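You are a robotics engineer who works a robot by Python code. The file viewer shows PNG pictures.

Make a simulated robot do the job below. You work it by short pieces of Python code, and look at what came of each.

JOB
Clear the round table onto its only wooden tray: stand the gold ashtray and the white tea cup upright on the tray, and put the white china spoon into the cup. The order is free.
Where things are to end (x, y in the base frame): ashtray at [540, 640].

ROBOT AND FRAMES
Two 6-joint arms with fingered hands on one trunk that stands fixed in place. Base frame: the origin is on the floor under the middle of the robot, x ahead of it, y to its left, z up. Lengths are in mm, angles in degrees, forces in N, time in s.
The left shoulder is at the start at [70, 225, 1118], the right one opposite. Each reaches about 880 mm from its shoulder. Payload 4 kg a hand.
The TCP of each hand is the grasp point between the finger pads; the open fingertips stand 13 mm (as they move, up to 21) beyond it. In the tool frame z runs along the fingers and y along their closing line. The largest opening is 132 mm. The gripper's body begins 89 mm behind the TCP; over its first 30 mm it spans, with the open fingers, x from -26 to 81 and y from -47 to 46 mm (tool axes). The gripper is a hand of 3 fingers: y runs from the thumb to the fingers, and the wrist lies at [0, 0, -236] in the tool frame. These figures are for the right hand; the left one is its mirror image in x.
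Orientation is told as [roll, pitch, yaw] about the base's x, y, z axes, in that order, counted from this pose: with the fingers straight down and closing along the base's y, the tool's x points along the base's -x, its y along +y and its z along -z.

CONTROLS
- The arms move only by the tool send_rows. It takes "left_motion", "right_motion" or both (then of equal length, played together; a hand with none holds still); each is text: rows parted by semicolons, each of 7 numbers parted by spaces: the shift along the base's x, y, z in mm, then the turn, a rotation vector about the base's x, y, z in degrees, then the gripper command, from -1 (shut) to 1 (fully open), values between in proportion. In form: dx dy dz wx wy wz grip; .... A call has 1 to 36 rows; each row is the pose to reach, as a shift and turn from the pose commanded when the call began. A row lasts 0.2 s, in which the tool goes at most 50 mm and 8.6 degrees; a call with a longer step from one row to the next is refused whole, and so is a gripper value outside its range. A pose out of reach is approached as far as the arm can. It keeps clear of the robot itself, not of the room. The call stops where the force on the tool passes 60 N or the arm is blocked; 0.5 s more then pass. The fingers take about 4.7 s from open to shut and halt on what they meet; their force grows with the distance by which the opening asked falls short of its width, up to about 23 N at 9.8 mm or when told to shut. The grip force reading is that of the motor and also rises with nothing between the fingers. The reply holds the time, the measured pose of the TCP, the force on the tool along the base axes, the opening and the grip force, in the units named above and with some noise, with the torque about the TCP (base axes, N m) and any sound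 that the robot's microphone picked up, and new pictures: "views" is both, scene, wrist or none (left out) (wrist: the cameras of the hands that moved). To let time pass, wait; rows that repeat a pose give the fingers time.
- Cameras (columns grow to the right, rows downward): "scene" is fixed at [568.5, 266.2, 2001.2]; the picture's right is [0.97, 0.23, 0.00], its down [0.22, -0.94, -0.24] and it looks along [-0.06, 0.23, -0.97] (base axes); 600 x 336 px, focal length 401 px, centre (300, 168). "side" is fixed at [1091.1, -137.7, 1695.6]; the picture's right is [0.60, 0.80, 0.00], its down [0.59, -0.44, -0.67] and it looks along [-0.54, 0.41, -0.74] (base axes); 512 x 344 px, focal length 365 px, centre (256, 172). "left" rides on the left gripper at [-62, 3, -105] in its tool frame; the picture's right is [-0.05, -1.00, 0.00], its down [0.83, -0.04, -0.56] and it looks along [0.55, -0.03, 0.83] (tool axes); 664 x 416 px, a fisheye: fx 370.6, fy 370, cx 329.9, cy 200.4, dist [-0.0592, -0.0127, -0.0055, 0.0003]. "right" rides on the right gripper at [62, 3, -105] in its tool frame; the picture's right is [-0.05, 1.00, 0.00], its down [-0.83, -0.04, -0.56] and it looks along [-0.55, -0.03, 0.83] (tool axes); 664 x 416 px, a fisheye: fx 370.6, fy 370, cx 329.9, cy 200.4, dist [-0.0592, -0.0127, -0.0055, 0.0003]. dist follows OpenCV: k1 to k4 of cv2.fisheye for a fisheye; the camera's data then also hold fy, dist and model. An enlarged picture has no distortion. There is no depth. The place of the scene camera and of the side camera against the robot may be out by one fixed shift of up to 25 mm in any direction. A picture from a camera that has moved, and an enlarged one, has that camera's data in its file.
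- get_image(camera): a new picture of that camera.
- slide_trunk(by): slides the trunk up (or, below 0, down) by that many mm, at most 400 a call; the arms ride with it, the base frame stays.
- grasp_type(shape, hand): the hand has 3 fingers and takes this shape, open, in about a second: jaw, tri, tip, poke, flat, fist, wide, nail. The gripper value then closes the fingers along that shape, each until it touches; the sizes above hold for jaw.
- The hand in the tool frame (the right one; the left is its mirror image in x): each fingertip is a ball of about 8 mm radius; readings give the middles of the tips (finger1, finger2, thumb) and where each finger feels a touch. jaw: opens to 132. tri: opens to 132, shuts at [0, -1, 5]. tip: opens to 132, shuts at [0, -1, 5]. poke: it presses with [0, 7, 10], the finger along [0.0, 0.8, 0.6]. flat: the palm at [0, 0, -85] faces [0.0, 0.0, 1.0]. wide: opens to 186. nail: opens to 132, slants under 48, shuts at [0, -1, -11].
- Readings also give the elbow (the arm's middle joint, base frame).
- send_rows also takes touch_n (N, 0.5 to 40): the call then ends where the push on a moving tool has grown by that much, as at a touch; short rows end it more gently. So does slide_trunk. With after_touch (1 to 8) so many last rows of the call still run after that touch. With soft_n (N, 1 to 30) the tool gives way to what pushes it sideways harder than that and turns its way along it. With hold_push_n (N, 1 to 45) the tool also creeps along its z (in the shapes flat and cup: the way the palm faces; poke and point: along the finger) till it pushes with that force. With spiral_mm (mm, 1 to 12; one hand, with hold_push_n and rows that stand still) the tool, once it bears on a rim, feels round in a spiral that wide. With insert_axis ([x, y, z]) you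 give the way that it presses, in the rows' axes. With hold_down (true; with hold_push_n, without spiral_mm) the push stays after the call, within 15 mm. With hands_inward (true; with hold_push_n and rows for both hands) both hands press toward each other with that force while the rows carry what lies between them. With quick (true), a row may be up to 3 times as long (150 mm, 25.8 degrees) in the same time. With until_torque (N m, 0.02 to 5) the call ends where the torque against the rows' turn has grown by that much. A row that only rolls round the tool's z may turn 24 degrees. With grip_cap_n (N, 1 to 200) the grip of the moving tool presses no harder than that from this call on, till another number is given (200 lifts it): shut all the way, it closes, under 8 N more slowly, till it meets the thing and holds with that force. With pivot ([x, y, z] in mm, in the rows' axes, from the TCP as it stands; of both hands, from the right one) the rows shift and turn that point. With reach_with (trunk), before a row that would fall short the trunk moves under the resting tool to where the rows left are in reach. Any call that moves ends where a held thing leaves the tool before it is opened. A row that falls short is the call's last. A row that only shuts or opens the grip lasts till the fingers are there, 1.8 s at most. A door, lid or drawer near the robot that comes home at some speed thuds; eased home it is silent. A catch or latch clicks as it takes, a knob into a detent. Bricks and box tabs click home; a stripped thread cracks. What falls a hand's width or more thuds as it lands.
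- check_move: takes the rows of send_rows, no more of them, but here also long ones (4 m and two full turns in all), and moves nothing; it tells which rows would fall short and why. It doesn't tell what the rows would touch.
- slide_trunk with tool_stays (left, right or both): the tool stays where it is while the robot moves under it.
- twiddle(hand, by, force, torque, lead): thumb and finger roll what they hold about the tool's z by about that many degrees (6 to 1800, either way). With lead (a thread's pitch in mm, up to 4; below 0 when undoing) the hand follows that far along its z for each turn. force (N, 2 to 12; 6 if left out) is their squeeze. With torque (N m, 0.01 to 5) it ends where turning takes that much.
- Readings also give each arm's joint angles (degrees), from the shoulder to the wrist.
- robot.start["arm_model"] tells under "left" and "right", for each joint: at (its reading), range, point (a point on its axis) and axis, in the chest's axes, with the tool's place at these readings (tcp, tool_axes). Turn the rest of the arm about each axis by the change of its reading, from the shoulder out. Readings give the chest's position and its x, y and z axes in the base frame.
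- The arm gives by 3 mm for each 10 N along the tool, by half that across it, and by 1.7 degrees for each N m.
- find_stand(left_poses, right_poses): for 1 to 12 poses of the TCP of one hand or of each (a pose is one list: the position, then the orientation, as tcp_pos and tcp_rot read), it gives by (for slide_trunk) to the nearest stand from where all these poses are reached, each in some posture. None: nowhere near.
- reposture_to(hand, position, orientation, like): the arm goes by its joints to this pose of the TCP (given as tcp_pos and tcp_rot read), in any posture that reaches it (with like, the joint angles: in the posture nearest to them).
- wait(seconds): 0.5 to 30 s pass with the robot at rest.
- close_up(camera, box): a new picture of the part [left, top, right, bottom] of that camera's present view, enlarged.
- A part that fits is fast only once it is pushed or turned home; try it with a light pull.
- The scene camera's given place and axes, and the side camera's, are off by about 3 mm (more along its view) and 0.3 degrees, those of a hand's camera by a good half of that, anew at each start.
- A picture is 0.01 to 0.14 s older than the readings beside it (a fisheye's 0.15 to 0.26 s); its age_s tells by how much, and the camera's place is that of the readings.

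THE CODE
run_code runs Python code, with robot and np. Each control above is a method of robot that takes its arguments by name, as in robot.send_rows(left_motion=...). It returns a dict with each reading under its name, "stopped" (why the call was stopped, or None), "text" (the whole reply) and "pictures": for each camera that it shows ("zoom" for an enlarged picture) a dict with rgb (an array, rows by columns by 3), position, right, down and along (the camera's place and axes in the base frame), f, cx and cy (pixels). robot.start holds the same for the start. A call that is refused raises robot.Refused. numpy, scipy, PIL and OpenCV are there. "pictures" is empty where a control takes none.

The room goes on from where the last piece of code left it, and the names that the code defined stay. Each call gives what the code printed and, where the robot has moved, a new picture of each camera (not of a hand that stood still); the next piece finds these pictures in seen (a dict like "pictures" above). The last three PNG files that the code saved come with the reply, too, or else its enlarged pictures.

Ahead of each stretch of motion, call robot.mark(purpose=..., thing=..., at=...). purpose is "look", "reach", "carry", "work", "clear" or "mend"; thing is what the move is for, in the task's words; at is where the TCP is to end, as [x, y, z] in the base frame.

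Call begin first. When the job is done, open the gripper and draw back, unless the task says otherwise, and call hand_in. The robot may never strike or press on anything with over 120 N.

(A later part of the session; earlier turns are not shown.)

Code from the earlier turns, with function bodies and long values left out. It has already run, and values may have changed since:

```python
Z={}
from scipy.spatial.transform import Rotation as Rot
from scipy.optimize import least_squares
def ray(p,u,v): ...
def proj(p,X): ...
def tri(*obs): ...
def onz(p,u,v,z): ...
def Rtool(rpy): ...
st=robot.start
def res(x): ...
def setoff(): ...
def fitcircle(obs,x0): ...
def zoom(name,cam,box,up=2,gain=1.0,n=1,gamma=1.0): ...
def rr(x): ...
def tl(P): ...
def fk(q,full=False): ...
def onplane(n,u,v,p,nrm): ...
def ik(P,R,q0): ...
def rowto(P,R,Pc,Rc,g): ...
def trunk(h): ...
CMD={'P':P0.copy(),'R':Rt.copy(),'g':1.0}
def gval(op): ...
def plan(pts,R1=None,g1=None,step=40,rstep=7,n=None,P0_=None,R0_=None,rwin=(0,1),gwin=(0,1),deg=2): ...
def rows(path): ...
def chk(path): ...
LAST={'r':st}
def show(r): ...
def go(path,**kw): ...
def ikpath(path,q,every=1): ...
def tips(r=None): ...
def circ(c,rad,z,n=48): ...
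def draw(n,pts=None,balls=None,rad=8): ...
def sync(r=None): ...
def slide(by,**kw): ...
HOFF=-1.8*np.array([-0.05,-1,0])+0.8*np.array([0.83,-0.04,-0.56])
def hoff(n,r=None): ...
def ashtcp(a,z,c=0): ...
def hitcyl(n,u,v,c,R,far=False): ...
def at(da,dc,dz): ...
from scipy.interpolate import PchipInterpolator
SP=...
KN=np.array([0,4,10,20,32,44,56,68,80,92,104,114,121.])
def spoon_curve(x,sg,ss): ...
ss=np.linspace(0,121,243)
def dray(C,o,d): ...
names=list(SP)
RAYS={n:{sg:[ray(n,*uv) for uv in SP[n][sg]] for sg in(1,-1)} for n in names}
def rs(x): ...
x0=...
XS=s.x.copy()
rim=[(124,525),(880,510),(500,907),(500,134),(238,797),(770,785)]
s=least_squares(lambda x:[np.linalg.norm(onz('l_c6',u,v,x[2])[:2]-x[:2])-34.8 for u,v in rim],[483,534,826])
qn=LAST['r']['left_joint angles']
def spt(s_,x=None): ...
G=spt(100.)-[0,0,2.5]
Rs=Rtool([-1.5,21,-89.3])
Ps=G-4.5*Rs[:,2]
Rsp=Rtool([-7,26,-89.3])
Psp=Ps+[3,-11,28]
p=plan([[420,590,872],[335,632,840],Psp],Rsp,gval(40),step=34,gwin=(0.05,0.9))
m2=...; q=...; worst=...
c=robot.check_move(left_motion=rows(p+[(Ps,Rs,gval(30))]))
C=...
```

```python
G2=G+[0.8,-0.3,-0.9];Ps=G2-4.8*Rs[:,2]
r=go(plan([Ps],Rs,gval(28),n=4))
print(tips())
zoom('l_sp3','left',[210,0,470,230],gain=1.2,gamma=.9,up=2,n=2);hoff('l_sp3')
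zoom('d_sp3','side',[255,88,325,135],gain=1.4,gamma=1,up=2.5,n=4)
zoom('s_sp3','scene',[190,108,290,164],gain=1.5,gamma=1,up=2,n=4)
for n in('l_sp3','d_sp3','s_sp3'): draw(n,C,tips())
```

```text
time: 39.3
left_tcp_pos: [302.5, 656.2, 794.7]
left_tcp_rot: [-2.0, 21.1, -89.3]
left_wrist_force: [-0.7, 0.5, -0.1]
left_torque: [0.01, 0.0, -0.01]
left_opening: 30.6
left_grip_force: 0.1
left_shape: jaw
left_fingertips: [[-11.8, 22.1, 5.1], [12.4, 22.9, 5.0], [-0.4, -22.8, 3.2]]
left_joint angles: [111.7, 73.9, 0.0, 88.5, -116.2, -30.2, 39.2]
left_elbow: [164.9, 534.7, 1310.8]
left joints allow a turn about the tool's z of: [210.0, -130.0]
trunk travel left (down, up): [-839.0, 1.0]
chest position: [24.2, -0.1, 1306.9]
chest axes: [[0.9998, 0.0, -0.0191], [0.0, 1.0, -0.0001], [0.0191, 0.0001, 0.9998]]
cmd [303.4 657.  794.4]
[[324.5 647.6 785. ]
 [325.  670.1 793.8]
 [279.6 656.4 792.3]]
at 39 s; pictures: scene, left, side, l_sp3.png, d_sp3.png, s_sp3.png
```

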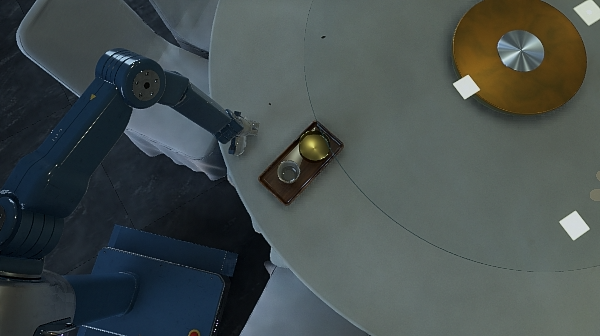

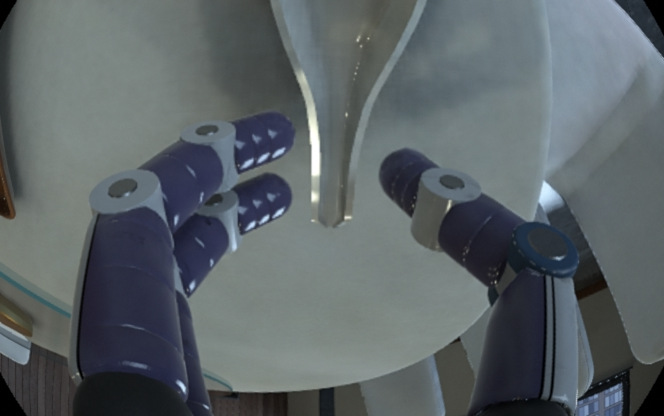

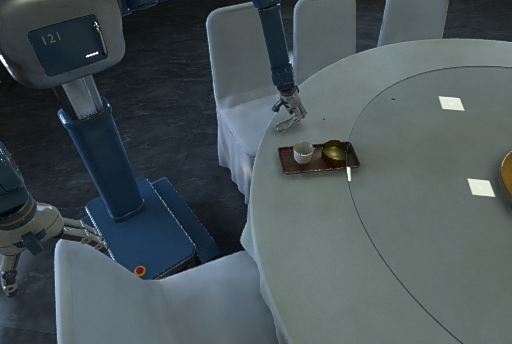

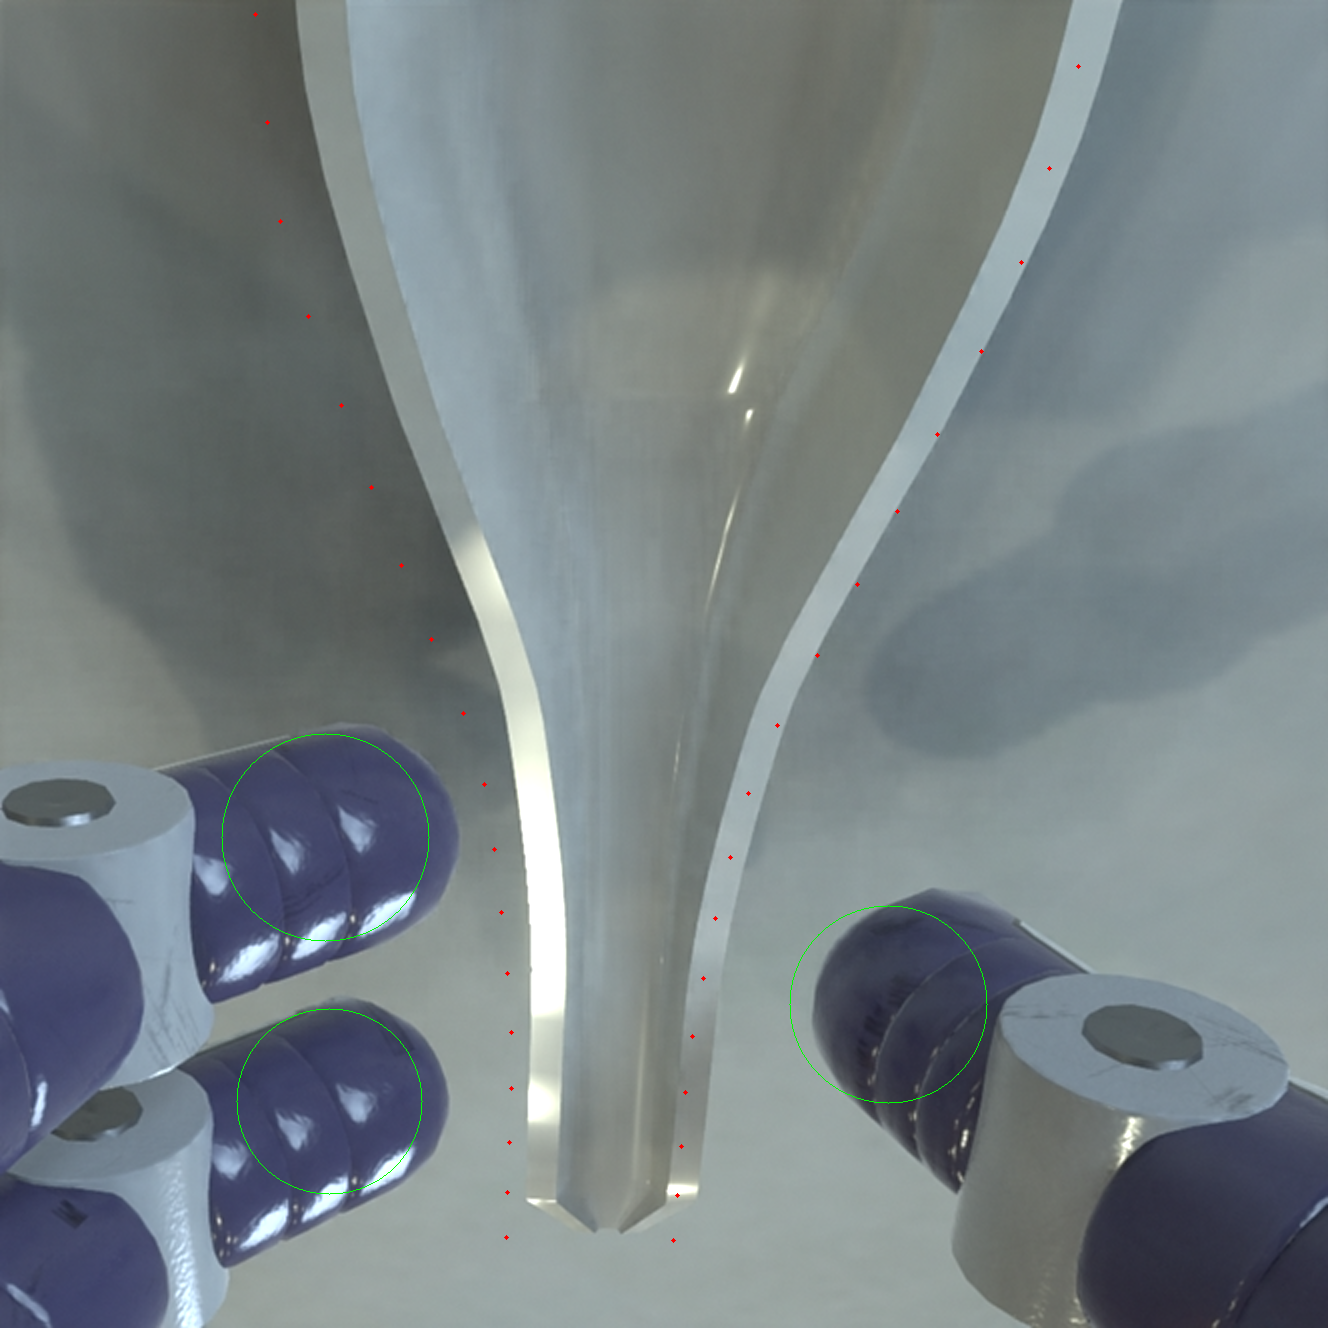

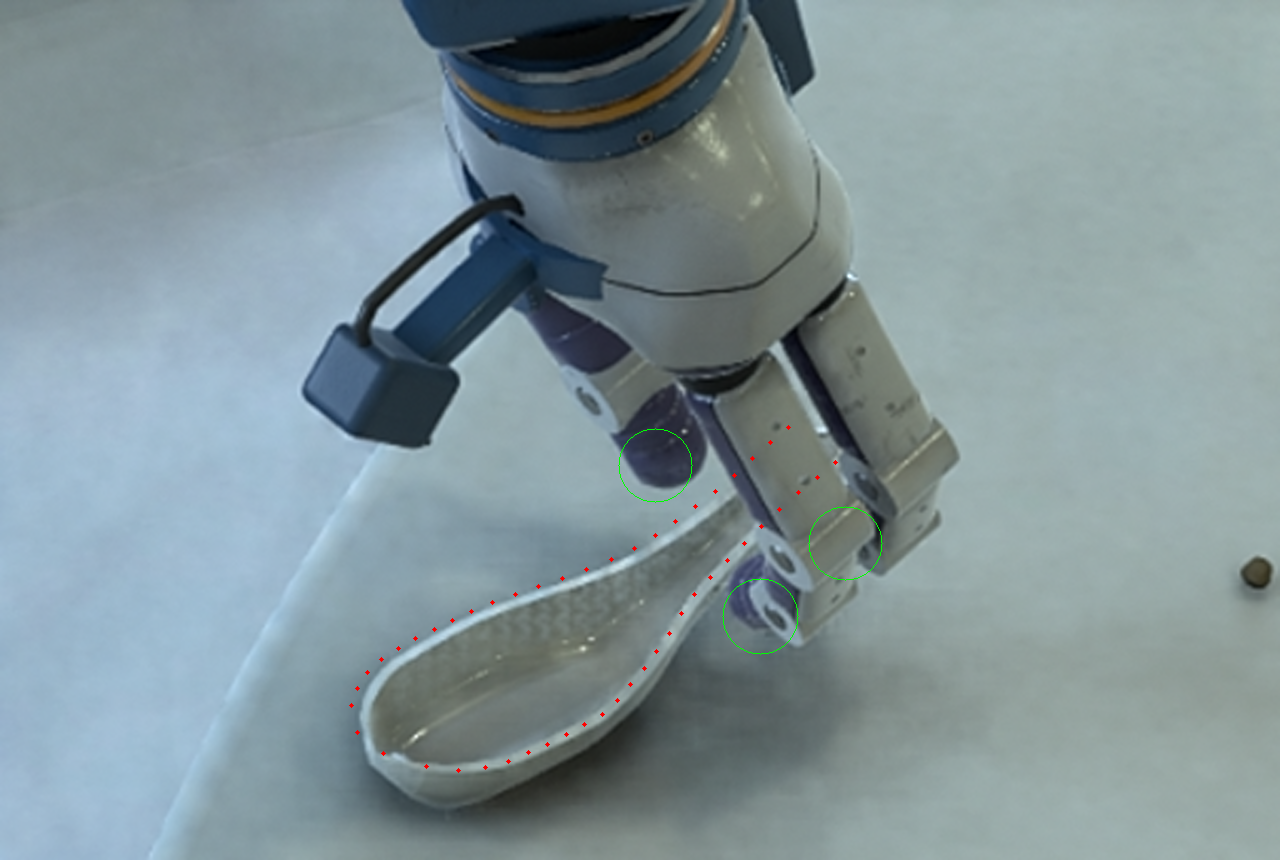

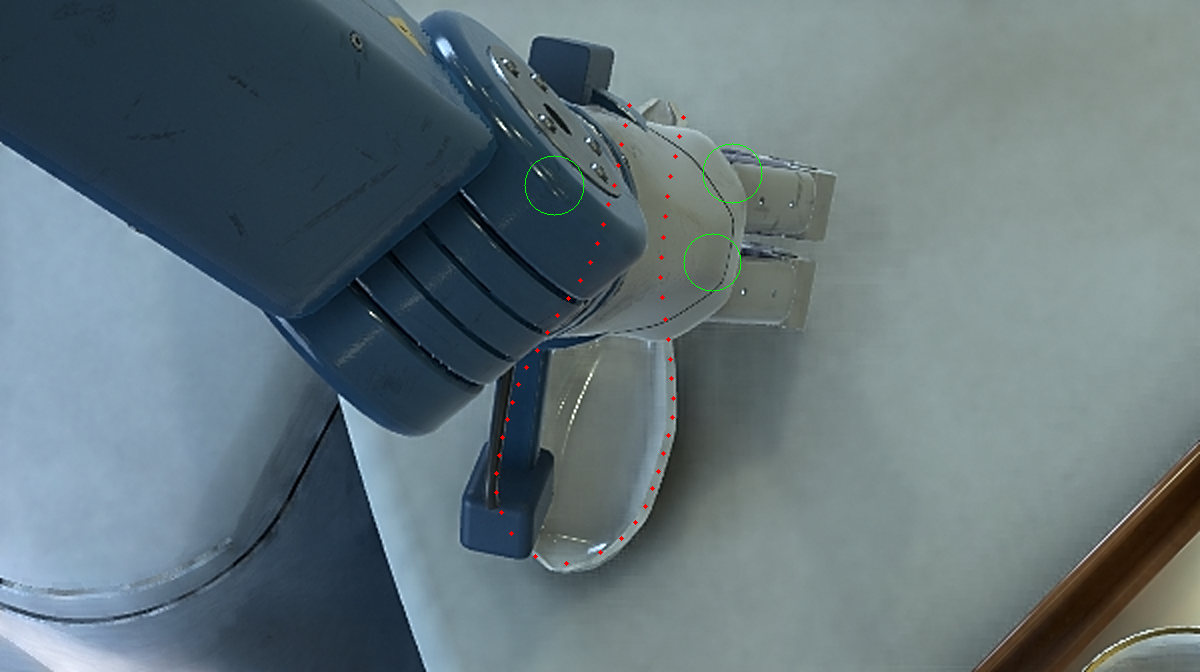

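```python
Rs2=Rtool([0,21,-89.3]);Ps2=CMD['P']+[0,-0.3,-3.5]
r=go([(Ps2,Rs2,gval(26)),(Ps2,Rs2,gval(23)),(Ps2,Rs2,-1)],grip_cap_n=8)
print(tips())
zoom('l_sp4','left',[210,0,470,230],gain=1.2,gamma=.9,up=2,n=2);hoff('l_sp4')
zoom('d_sp4','side',[255,88,325,135],gain=1.4,gamma=1,up=2.5,n=4)
for n in('l_sp4','d_sp4'): draw(n,C,tips())
```

```text
time: 41.2
left_tcp_pos: [301.9, 655.9, 792.2]
left_tcp_rot: [-0.4, 21.5, -89.3]
left_wrist_force: [0.6, -0.3, 1.4]
left_mean force: [-0.02, -0.08, 0.06]
left_torque: [0.01, 0.02, -0.01]
left_opening: 12.7
left_grip_force: 7.4
left_shape: jaw
left_fingertips: [[-12.0, 16.4, 5.0], [12.7, 14.5, 4.8], [0.6, -13.6, 3.9]]
left_touch: [[-12.5, 9.2, 5.4], [12.5, 7.8, 5.9], [-1.2, -8.0, 6.4]]
left_joint angles: [111.6, 74.7, 0.0, 89.1, -120.7, -29.3, 42.7]
left_elbow: [160.7, 540.3, 1309.5]
left joints allow a turn about the tool's z of: [210.0, -130.0]
trunk travel left (down, up): [-839.0, 1.0]
chest position: [24.2, -0.3, 1306.9]
chest axes: [[0.9998, 0.0, -0.0191], [0.0, 1.0, 0.0], [0.0191, 0.0, 0.9998]]
cmd [303.4 656.7 790.9]
[[318.4 646.8 783. ]
 [316.2 669.7 792.3]
 [288.3 657.7 788.9]]
at 41 s; pictures: scene, left, side, l_sp4.png, d_sp4.png
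```

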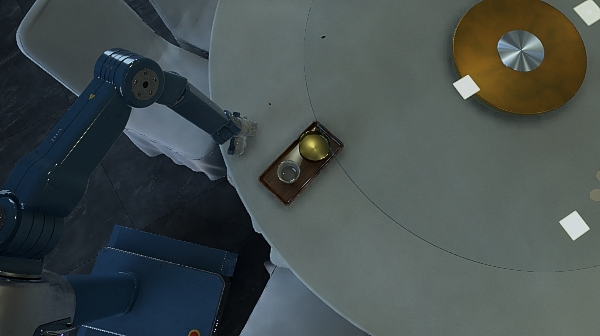

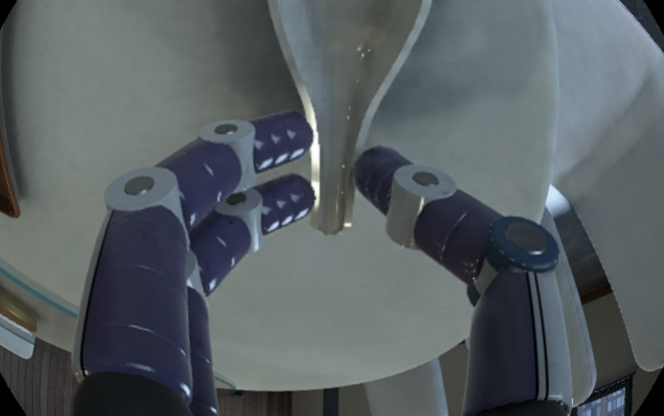

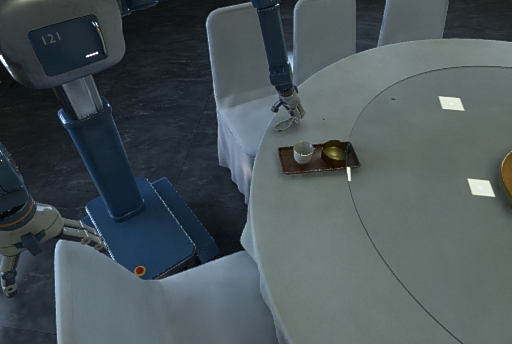

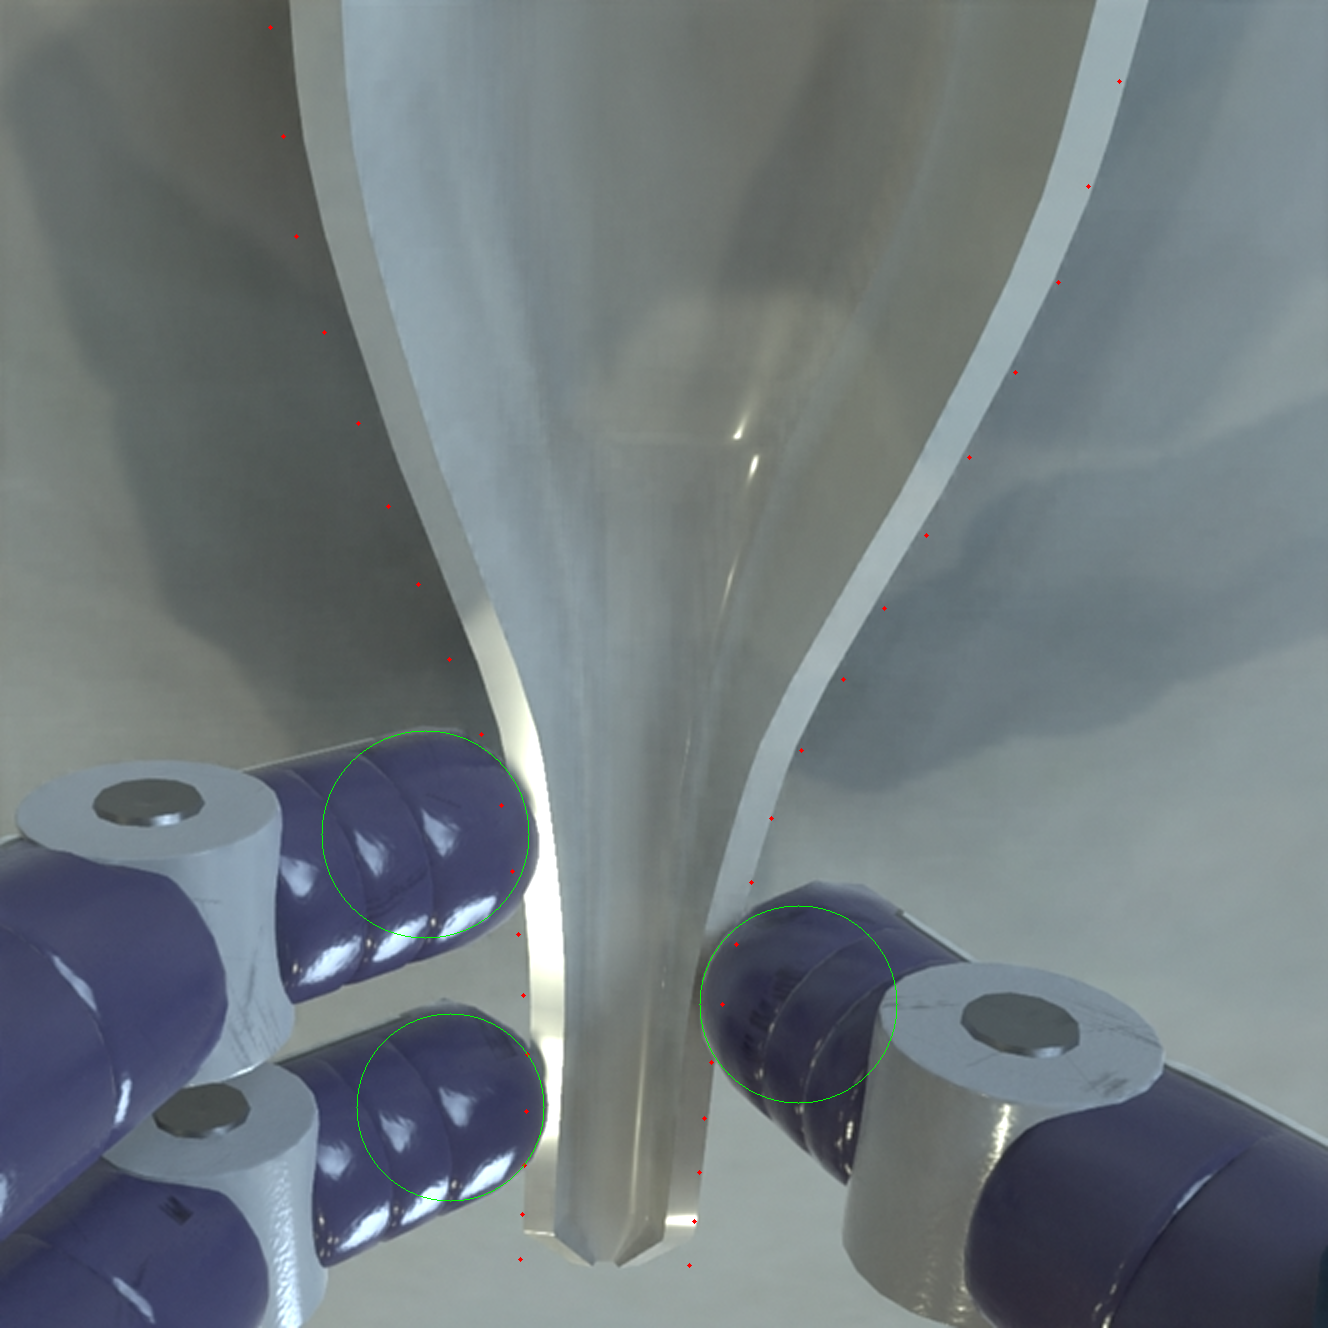

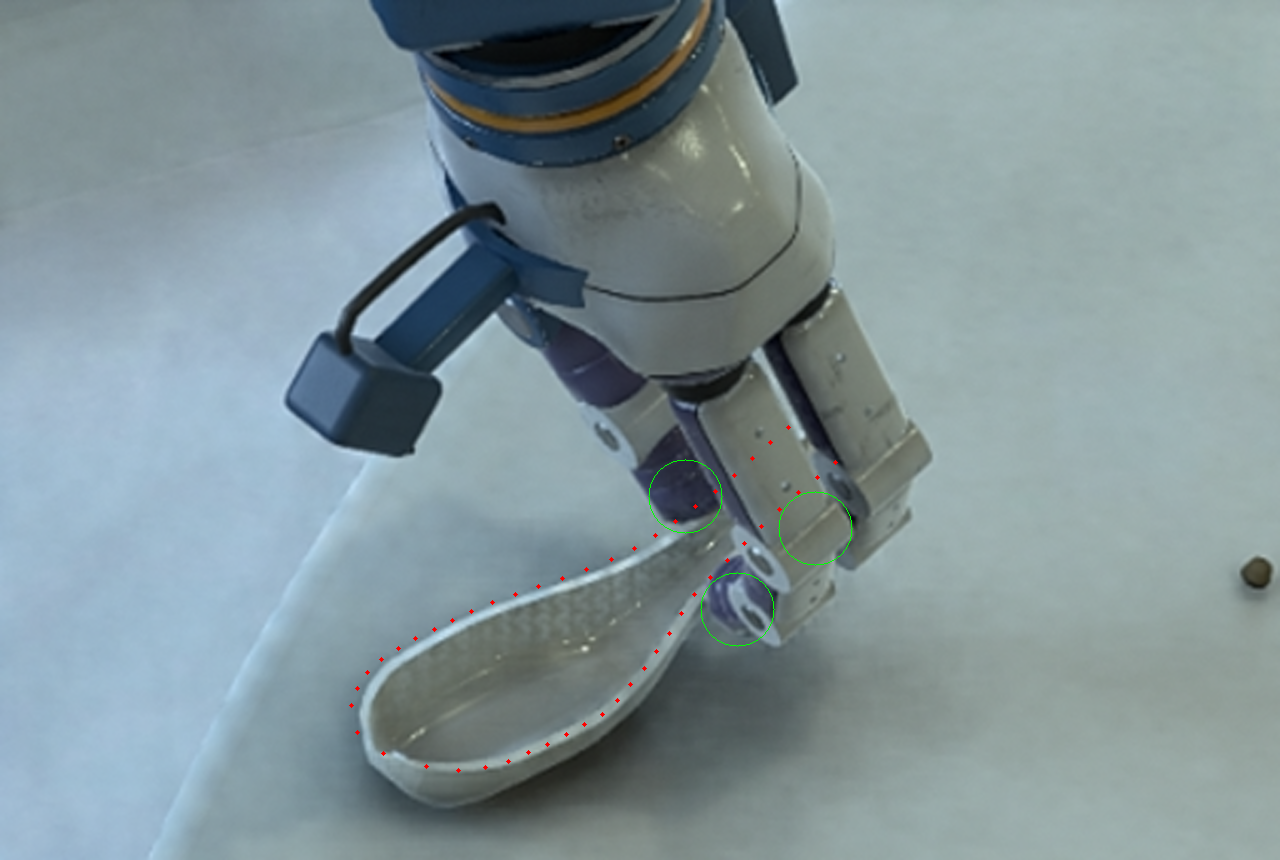

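```python
rg=LAST['r'];Pg_=np.array(rg['left_tcp_pos']);Rg_=Rtool(rg['left_tcp_rot'])
# spoon surface in own frame (s, c, h)
sv=np.linspace(0,121,62);wv=PchipInterpolator(KN,XS[3:16])(sv);hv=PchipInterpolator(KN,XS[16:29])(sv)
bv=np.interp(sv,[0,4,11,60,66,80,100,121],[778,771,764.5,764.5,766.5,774.5,785.5,796])
S=[]
for s_,w,h,b in zip(sv,wv,hv,bv):
    for fw,fh in((1,1),(0.93,0.5),(0.8,0.15),(0.6,0),(0,0)):
        for sg in(1,-1): S.append((s_,sg*w*fw,b+(h-b)*fh))
S=np.array(S);COM=np.array([52,0,775.]);GP=np.array([100,0,792.])
cz=[780.5,783,787,793,800,815,830];cr=[16,21.5,26,28.7,29.8,31,32.3]
def place(th,u,z,X=S):
    t=np.radians(th);d=np.atleast_2d(X)-GP
    return np.c_[u+d[:,0]*np.cos(t)-d[:,2]*np.sin(t),d[:,1],z+d[:,0]*np.sin(t)+d[:,2]*np.cos(t)]
def lowest(th,u):
    Q=place(th,u,0);rr=np.hypot(Q[:,0],Q[:,1]);f=np.where(rr>35,0,np.interp(rr,cr,cz));i=np.argmax(f-Q[:,2]);return (f-Q[:,2])[i],S[i]
for th in (35,40,44,48,52,56,60,65):
    us=np.arange(10,70,0.5);zs=[lowest(th,u)[0] for u in us];i=int(np.argmin(zs))
    print(th,'u',us[i],'z',round(zs[i],1),'com',place(th,us[i],zs[i],COM),'tip',place(th,us[i],zs[i],[0,0,781]),[ (du,round(lowest(th,us[i]+du)[0],1),round(lowest(th,us[i]+du)[1][0])) for du in(-6,-3,2,4)])
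```

```text
35 u 46.0 z 872.5 com [[ 16.4   0.  831.1]] tip [[-29.6   0.  806.2]] [(-6, np.float64(898.8), 0), (-3, np.float64(895.9), 0), (2, np.float64(875.8), 60), (4, np.float64(876.9), 58)]
40 u 40.5 z 871.5 com [[ 14.7   0.  827.6]] tip [[-29.    0.  798.8]] [(-6, np.float64(905.0), 0), (-3, np.float64(902.3), 0), (2, np.float64(873.7), 63), (4, np.float64(877.1), 60)]
44 u 37.0 z 868.4 com [[ 14.3   0.  822.8]] tip [[-27.3   0.  791. ]] [(-6, np.float64(908.3), 0), (-3, np.float64(891.4), 0), (2, np.float64(874.3), 63), (4, np.float64(877.9), 60)]
48 u 34.0 z 867.9 com [[ 14.5   0.  820.8]] tip [[-24.7   0.  786.2]] [(-6, np.float64(901.2), 0), (-3, np.float64(873.8), 0), (2, np.float64(874.8), 63), (4, np.float64(878.5), 60)]
52 u 31.5 z 869.4 com [[ 15.3   0.  821.1]] tip [[-21.4   0.  783.8]] [(-6, np.float64(877.0), 0), (-3, np.float64(871.5), 0), (2, np.float64(877.0), 61), (4, np.float64(880.4), 58)]
56 u 27.5 z 871.8 com [[ 14.8   0.  822.5]] tip [[-19.3   0.  782.8]] [(-6, np.float64(875.9), 0), (-3, np.float64(873.2), 0), (2, np.float64(875.0), 63), (4, np.float64(880.6), 58)]
60 u 22.5 z 874.1 com [[ 13.2   0.  824.1]] tip [[-18.   0. 782.]] [(-6, np.float64(877.8), 0), (-3, np.float64(875.3), 0), (2, np.float64(874.1), 4), (4, np.float64(875.8), 61)]
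65 u 68.0 z 96.5 com [[63.1  0.  45.9]] tip [[35.7  0.   1.3]] [(-6, np.float64(926.5), 0), (-3, np.float64(925.8), 0), (2, np.float64(96.5), 0), (4, np.float64(96.5), 0)]
at 41 s; pictures: none, as the robot has not moved
```

```python
th=np.radians(XS[2]);aS=np.array([np.cos(th),np.sin(th),0]);cS=np.array([aS[1],-aS[0],0])
def s2w(X): 
    X=np.atleast_2d(X);return np.r_[XS[:2],0]+np.outer(X[:,0]-121,aS)+np.outer(X[:,1],cS)+np.outer(X[:,2]-2.0,[0,0,1])
ST=(s2w(S)-Pg_)@Rg_;GPT=((s2w(GP)-Pg_)@Rg_)[0];print('grip pt in tool',GPT)
CUPC=np.array([480.9,533.5]);AZ=np.radians(62);UD=np.array([np.cos(AZ),np.sin(AZ)])
Rr=Rtool([0,21.5+57,62-180])
def relpose(u,z): return np.r_[CUPC+u*UD,z]-Rr@GPT
Ppi=relpose(20,942);print(Ppi)
B=CMD['P'].copy()
p=plan([B+[9,-2,18],B+[45,-20,90],[400,590,958],Ppi],Rr,step=22,rstep=6,rwin=(0.05,0.92))
q=rg['left_joint angles']
for P,R,g in p:
    q,e=ik(P,R,q);W=P+ST@R.T
    dc=np.hypot(np.maximum(np.linalg.norm(W[:,:2]-CUPC,axis=1)-35,0),np.maximum(W[:,2]-831,0)).min()
    print(P,q.round(0),round(e,1),'low',W[:,2].min().round(),'cup gap',dc.round())
chk(p+[(relpose(22.5,873),Rr,-1)])
print(ik(relpose(22.5,873),Rr,q))
```

```text
grip pt in tool [2.  0.7 3.2]
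[488.1 548.4 940.6]
[304.6 656.4 793.2] [ 112.   75.    0.   89. -120.  -29.   41.] 0.0 low 764.0 cup gap 126.0
[307.8 655.4 799.7] [ 116.   78.    0.   90. -120.  -32.   38.] 0.0 low 770.0 cup gap 123.0
[313.2 653.5 810.4] [ 123.   84.    0.   92. -125.  -40.   35.] 0.0 low 779.0 cup gap 118.0
[320.6 650.3 825.3] [ 130.   90.    0.   96. -134.  -49.   35.] 3.4 low 788.0 cup gap 112.0
[329.9 645.9 843.8] [ 132.   90.    0.  100. -141.  -55.   39.] 7.3 low 800.0 cup gap 105.0
[339.6 640.5 862.4] [ 133.   90.    0.  104. -148.  -61.   43.] 9.1 low 812.0 cup gap 97.0
[349.7 633.6 880.3] [ 133.   90.    0.  108. -154.  -67.   45.] 8.5 low 823.0 cup gap 89.0
[360.  625.6 897.5] [ 133.   90.    0.  112. -160.  -72.   47.] 6.0 low 835.0 cup gap 81.0
[370.7 616.5 914.1] [ 133.   88.    0.  115. -164.  -76.   49.] 2.0 low 846.0 cup gap 74.0
[382.6 606.5 929.1] [ 125.   75.    0.  117. -163.  -78.   62.] 0.0 low 856.0 cup gap 68.0
[398.4 595.7 939. ] [ 117.   62.    0.  118. -161.  -81.   74.] 0.0 low 861.0 cup gap 58.0
[416.5 584.9 944.2] [ 111.   50.    0.  116. -157.  -83.   83.] 0.0 low 863.0 cup gap 45.0
[435.4 574.5 946. ] [ 106.   41.    0.  114. -153.  -86.   89.] 0.0 low 860.0 cup gap 34.0
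[454.1 564.9 945.4] [ 101.   34.    0.  110. -150.  -88.   92.] 0.0 low 857.0 cup gap 26.0
[469.  557.5 943.8] [  98.   29.    0.  107. -147.  -89.   93.] 0.0 low 853.0 cup gap 22.0
[479.7 552.4 942.2] [  98.   27.    0.  105. -145.  -88.   93.] 0.0 low 852.0 cup gap 21.0
[486.  549.3 941. ] [  97.   26.    0.  104. -144.  -87.   93.] 0.0 low 850.0 cup gap 19.0
[488.1 548.4 940.6] [  97.   25.    0.  104. -143.  -87.   93.] 0.0 low 850.0 cup gap 19.0
every row is in reach
left fingertips at the last pose, as now bent (base frame): [[504.0, 545.0, 860.0], [504.0, 550.0, 883.0], [478.0, 560.0, 872.0]]
(array([  84. ,   20. ,    0. ,   90.1, -139.1,  -82. ,   96.4]), np.float64(3.906232311714816e-13))
at 41 s; pictures: scene, side
```

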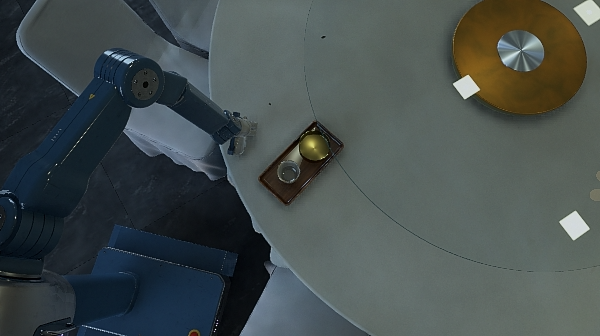

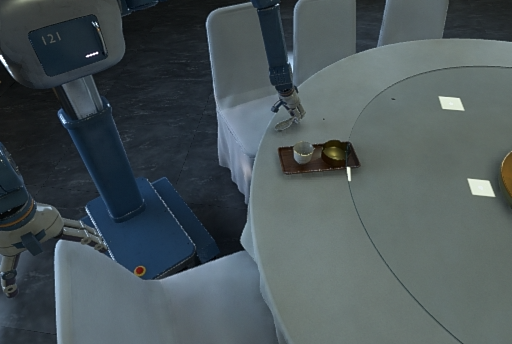

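```python
AZ=np.radians(90);UD=np.array([np.cos(AZ),np.sin(AZ)])
Rr=Rtool([0,21.5+57,-90]);Ppi=relpose(20,938)
p=plan([B+[12,-3,16],B+[60,-25,88],[425,585,955],Ppi],Rr,step=22,rstep=6,rwin=(0.02,0.92))
q=rg['left_joint angles'];ok=True
for P,R,g in p:
    q,e=ik(P,R,q);W=P+ST@R.T
    cam=P+np.array([[x,y,z] for x in(-81,-50) for y in(-20,20) for z in(-89,-125)])@R.T
    gap=lambda W:np.hypot(np.maximum(np.linalg.norm(W[:,:2]-CUPC,axis=1)-35,0),np.maximum(W[:,2]-831,0)).min()
    print(P,q.round(0),round(e,1),'low',W[:,2].min().round(),'cup gap',gap(W).round(),gap(cam).round())
    ok&=(e<0.5 and q[1]<83 and gap(W)>12 and gap(cam)>15)
c=robot.check_move(left_motion=rows(p+[(relpose(22.5,873),Rr,-1)]));print(c['text'])
if ok and c['text'].startswith('every'):
    robot.mark(purpose='carry',thing='white china spoon',at=relpose(22.5,875).round().tolist())
    r=go(p)
    zoom('l_sp5','left',[210,0,470,230],gain=1.2,gamma=.9,up=2,n=2);hoff('l_sp5')
    zoom('d_sp5','side',[255,95,365,169],gain=1.4,gamma=1,up=2.5,n=4)
    zoom('s_sp5','scene',[235,135,345,197],gain=1.5,gamma=1,up=2,n=4)
    CT=(C-[0,0,2.0]-Pg_)@Rg_
    def heldC(): return np.array(LAST['r']['left_tcp_pos'])+CT@Rtool(LAST['r']['left_tcp_rot']).T
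    for n in('l_sp5','d_sp5','s_sp5'): draw(n,np.vstack([heldC(),circ(CUPC,34.8,830)]))
```

```text
[305.  656.2 793. ] [ 112.   75.    0.   89. -120.  -29.   42.] 0.0 low 764.0 cup gap 126.0 121.0
[309.5 654.9 799.1] [ 114.   76.    0.   90. -122.  -32.   42.] 0.0 low 768.0 cup gap 121.0 117.0
[316.7 652.3 809.4] [ 116.   76.    0.   93. -127.  -37.   47.] 0.0 low 774.0 cup gap 114.0 111.0
[326.5 648.4 823.7] [ 117.   74.    0.   96. -131.  -42.   52.] 0.0 low 783.0 cup gap 104.0 103.0
[338.1 643.3 841. ] [ 117.   71.    0.   99. -134.  -48.   59.] 0.0 low 793.0 cup gap 92.0 95.0
[349.8 637.5 858.1] [ 116.   66.    0.  102. -135.  -53.   65.] 0.0 low 804.0 cup gap 80.0 88.0
[361.7 630.7 874.8] [ 115.   60.    0.  103. -135.  -58.   71.] 0.0 low 814.0 cup gap 68.0 83.0
[373.7 623.  890.9] [ 113.   53.    0.  105. -133.  -62.   76.] 0.0 low 825.0 cup gap 56.0 80.0
[385.9 614.5 906.5] [ 111.   47.    0.  105. -129.  -66.   80.] 0.0 low 835.0 cup gap 47.0 79.0
[398.2 605.3 921.6] [ 110.   41.    0.  105. -126.  -69.   83.] 0.0 low 846.0 cup gap 39.0 79.0
[412.7 594.8 933.4] [ 107.   34.    0.  103. -121.  -72.   85.] 0.0 low 853.0 cup gap 32.0 78.0
[429.4 583.2 940.5] [ 104.   27.    0.  100. -115.  -74.   86.] 0.0 low 856.0 cup gap 27.0 74.0
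[447.  571.4 942.6] [ 100.   21.    0.   95. -110.  -76.   86.] 0.0 low 855.0 cup gap 24.0 68.0
[461.7 561.8 941.3] [  96.   17.    0.   90. -106.  -78.   85.] 0.0 low 851.0 cup gap 20.0 63.0
[472.1 555.2 939.1] [  95.   16.    0.   88. -104.  -78.   83.] 0.0 low 848.0 cup gap 17.0 66.0
[478.3 551.2 937.3] [  95.   15.    0.   86. -103.  -78.   82.] 0.0 low 847.0 cup gap 16.0 69.0
[480.2 550.  936.6] [  95.   14.    0.   86. -103.  -78.   82.] 0.0 low 846.0 cup gap 15.0 70.0
every row is in reach
left fingertips at the last pose, as now bent (base frame): [[496.0, 554.0, 860.0], [494.0, 559.0, 883.0], [466.0, 556.0, 872.0]]
time: 45.0
left_tcp_pos: [478.3, 551.0, 936.8]
left_tcp_rot: [0.1, 78.6, -90.2]
left_wrist_force: [-0.4, -0.6, -0.2]
left_torque: [-0.02, 0.01, -0.01]
left_opening: 12.0
left_grip_force: 7.9
left_shape: jaw
left_fingertips: [[-11.5, 15.7, 4.8], [12.7, 14.5, 4.8], [0.6, -13.6, 3.9]]
left_touch: [[-12.4, 7.7, 6.1], [12.8, 8.2, 5.8], [-0.9, -8.2, 6.2]]
left_joint angles: [94.8, 14.6, 0.0, 86.1, -103.1, -77.7, 82.4]
left_elbow: [384.7, 306.7, 1301.2]
left joints allow a turn about the tool's z of: [250.0, -90.0]
trunk travel left (down, up): [-839.0, 1.0]
chest position: [24.5, -0.2, 1306.9]
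chest axes: [[0.9998, 0.0, -0.0193], [0.0, 1.0, -0.0001], [0.0193, 0.0001, 0.9998]]
cmd [480.2 550.  936.6]
at 45 s; pictures: scene, left, side, l_sp5.png, d_sp5.png, s_sp5.png
```

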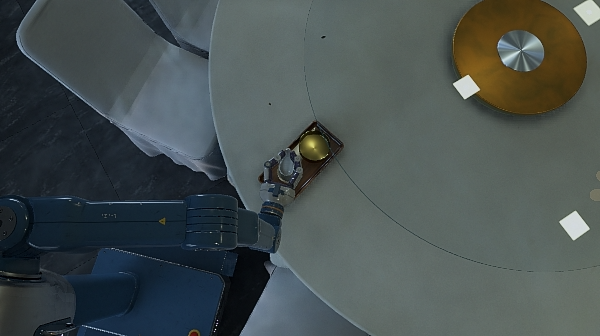

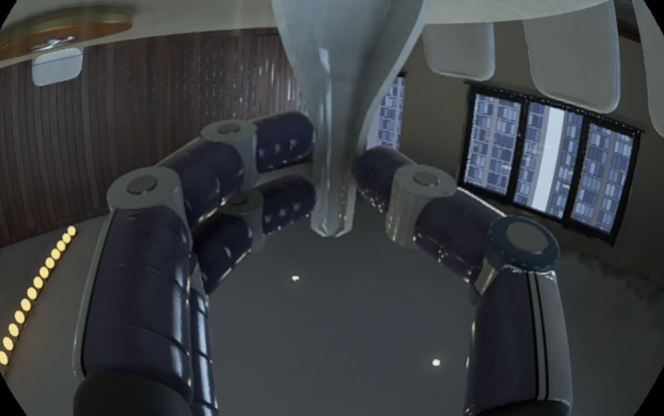

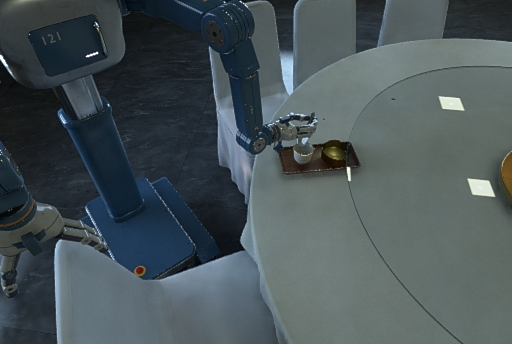

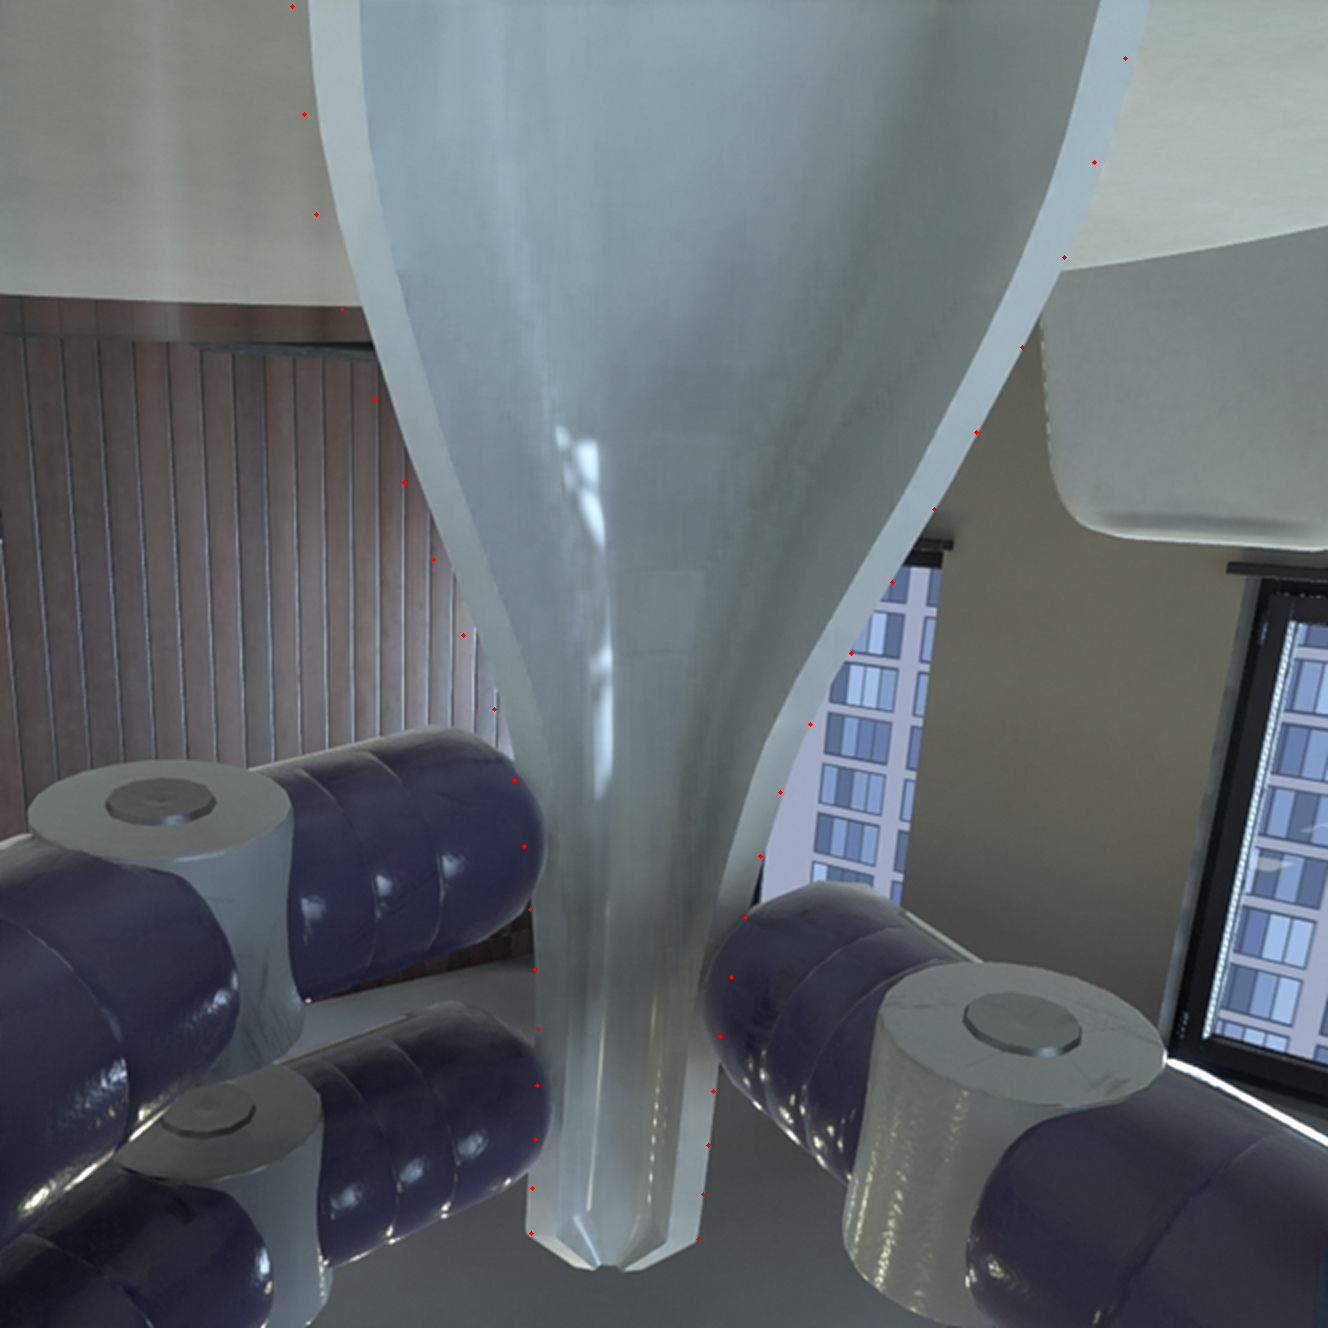

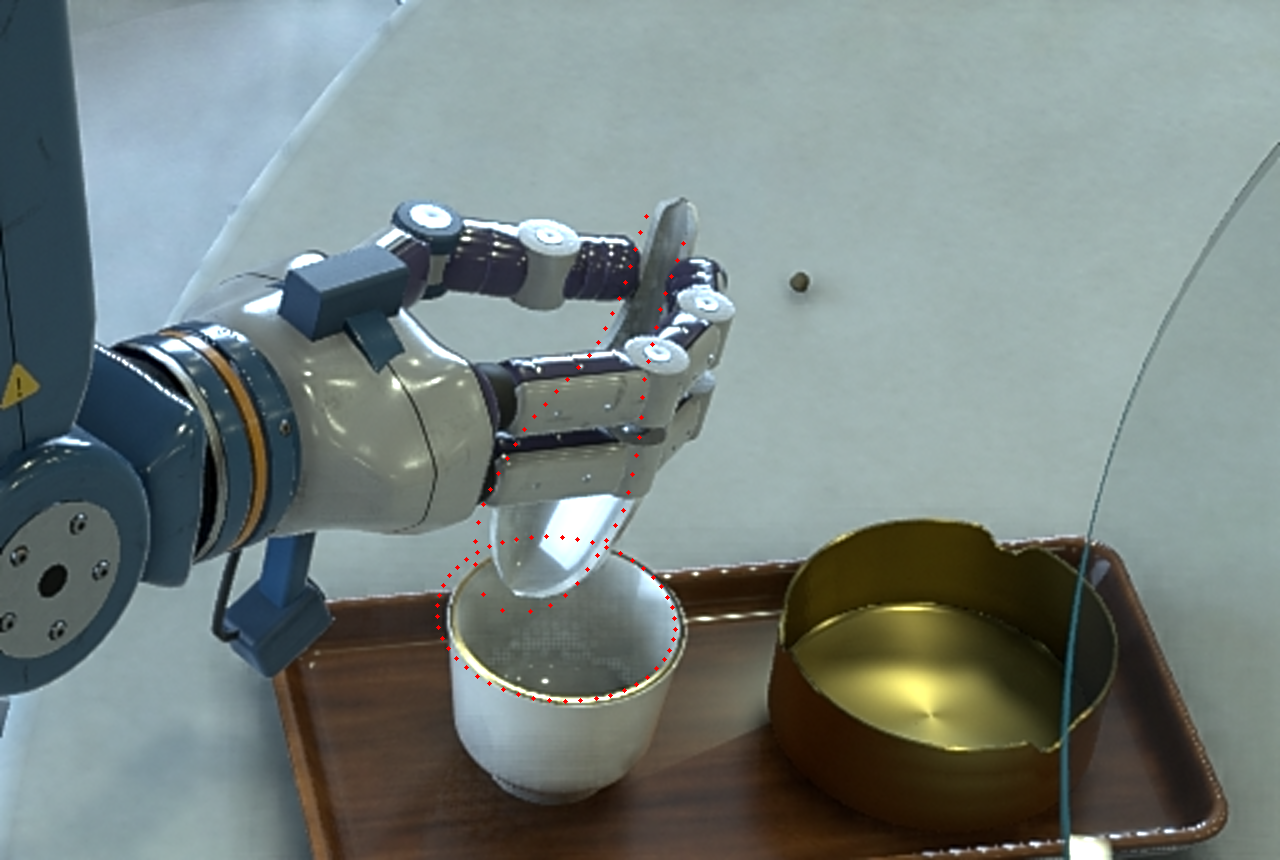

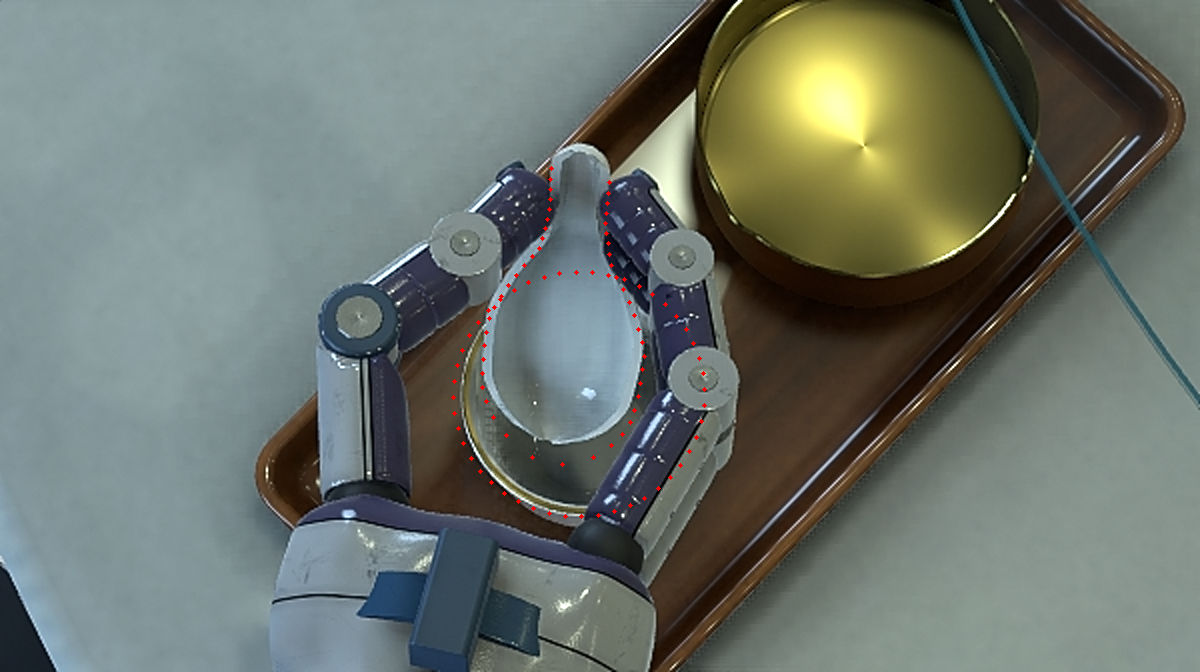

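```python
cupf=fitcircle([('d_c5',[(332,440),(440,366),(571,452),(465,531)]),('d_sp5',[(447,615),(688,625),(580,706)]),('s_sp5',[(460,400),(470,345),(475,455),(510,492),(570,514)]),('s_c4',[(468,540),(495,580)])],[483,534,826,35]);print('cup',cupf)
CF=cupf[0][:3]
CD={sg:(spoon_curve(XS,sg,ss)-[0,0,2.0]-Pg_)@Rg_ for sg in(1,-1)}
def fitheld(OB,r=None):
    r=r or LAST['r'];P=np.array(r['left_tcp_pos']);R=Rtool(r['left_tcp_rot'])
    def f(x):
        Rr_=Rot.from_rotvec(x[3:6],degrees=True).as_matrix()@R
        return [dray(P+x[:3]+CD[sg]@Rr_.T,*ray(n,*uv)) for n in OB for sg in OB[n] for uv in OB[n][sg]]+list(0.7*x[3:6])
    s=least_squares(f,np.zeros(6));print('fit',s.x,np.sqrt(np.mean(s.fun**2)))
    return P+s.x[:3],Rot.from_rotvec(s.x[3:6],degrees=True).as_matrix()@R
Pf,Rf=fitheld({'s_sp5':{-1:[(552,160),(551,200),(540,235),(505,275),(484,330),(486,385),(505,420),(535,439)],1:[(609,168),(606,255),(622,290),(640,335),(638,385),(620,418),(590,438)]},
 'd_sp5':{-1:[(658,204),(645,245),(625,310),(490,512),(494,560),(510,589)],1:[(697,230),(634,505),(610,552),(580,582),(550,596)]}})
print('grip pt rel cup',Pf+Rf@GPT-CF,'model',np.array(LAST['r']['left_tcp_pos'])+Rr@GPT-np.r_[CUPC,830],'cmd',CMD['P']+Rr@GPT-np.r_[CUPC,830])
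W=Pf+ST@Rf.T-CF+[0,0,830]
print('bowl centre',W[(S[:,0]>20)&(S[:,0]<44)].mean(0))
for dx in (0,2,4):
  for dy in(-6,-4,-2,0,2):
    rr=np.hypot(W[:,0]+dx,W[:,1]+dy);f=np.where(rr>35,0,np.interp(rr,cr,cz));i=np.argmax(f-W[:,2]);k=(S[:,0]>50)&(S[:,0]<72)
    print(dx,dy,'drop',round((W[:,2]-f)[i],1),S[i],'keel r',rr[k].max().round(1))
```

```text
cup (array([483.5, 534.7, 829.8,  35.5]), np.float64(1.8))
fit [-1.   5.   0.4  0.4 -0.1  0.4] 1.282182855790682
grip pt rel cup [ -5.6  24.8 108.8] model [ -1.9  21.  108.2] cmd [  0.  20. 108.]
bowl centre [ -5.4   7.6 870. ]
0 -6 drop 57.8 [  0.   -4.2 781.5] keel r 26.6
0 -4 drop 61.9 [  0.   -4.2 781.5] keel r 28.1
0 -2 drop 63.5 [  0.   -4.2 781.5] keel r 29.7
0 0 drop 65.1 [  0.   -3.3 778.5] keel r 31.5
0 2 drop 59.9 [ 59.5 -10.4 764.5] keel r 33.3
2 -6 drop 59.2 [  0.   -4.2 781.5] keel r 25.3
2 -4 drop 62.5 [  0.   -4.2 781.5] keel r 27.0
2 -2 drop 64.2 [  0.   -4.2 781.5] keel r 28.8
2 0 drop 65.5 [  0.   -3.3 778.5] keel r 30.7
2 2 drop 65.5 [ 63.5  -9.6 765.7] keel r 32.5
4 -6 drop 60.3 [  0.   -4.2 781.5] keel r 24.4
4 -4 drop 63.0 [  0.   -4.2 781.5] keel r 26.2
4 -2 drop 64.7 [  0.   -4.2 781.5] keel r 28.0
4 0 drop 65.7 [  0.   -3.3 778.5] keel r 29.9
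4 2 drop 66.1 [  4.   -6.5 771.1] keel r 31.8
at 45 s; pictures: none, as the robot has not moved
```

```python
B=CMD['P'].copy()
r=go(plan([B+[4,-4,-14],B+[4,-3.5,-53]],Rr,n=6))
zoom('l_sp6','left',[150,0,530,230],gain=1.2,gamma=.9,up=2,n=2);hoff('l_sp6')
zoom('d_sp6','side',[262,115,348,173],gain=1.4,gamma=1,up=2.5,n=4)
zoom('s_sp6','scene',[240,142,340,198],gain=1.7,gamma=1,up=2.5,n=4)
```

```text
time: 46.5
left_tcp_pos: [483.7, 547.1, 885.4]
left_tcp_rot: [0.2, 78.6, -90.0]
left_wrist_force: [-0.8, 1.7, -0.1]
left_torque: [0.03, 0.01, -0.03]
left_opening: 12.5
left_grip_force: 8.1
left_shape: jaw
left_fingertips: [[-11.5, 15.7, 4.8], [12.7, 14.5, 4.8], [0.6, -13.6, 3.9]]
left_touch: [[-12.5, 8.9, 5.2], [12.3, 8.3, 5.8], [-1.0, -8.1, 5.4]]
left_joint angles: [84.9, 11.8, 0.0, 74.8, -99.7, -75.7, 81.0]
left_elbow: [383.3, 291.1, 1247.4]
left joints allow a turn about the tool's z of: [240.0, -90.0]
trunk travel left (down, up): [-839.0, 1.0]
chest position: [24.5, -0.2, 1306.9]
chest axes: [[0.9998, 0.0, -0.0193], [0.0, 1.0, 0.0], [0.0193, 0.0, 0.9998]]
cmd [484.2 546.5 883.6]
at 47 s; pictures: scene, left, side, l_sp6.png, d_sp6.png, s_sp6.png
```

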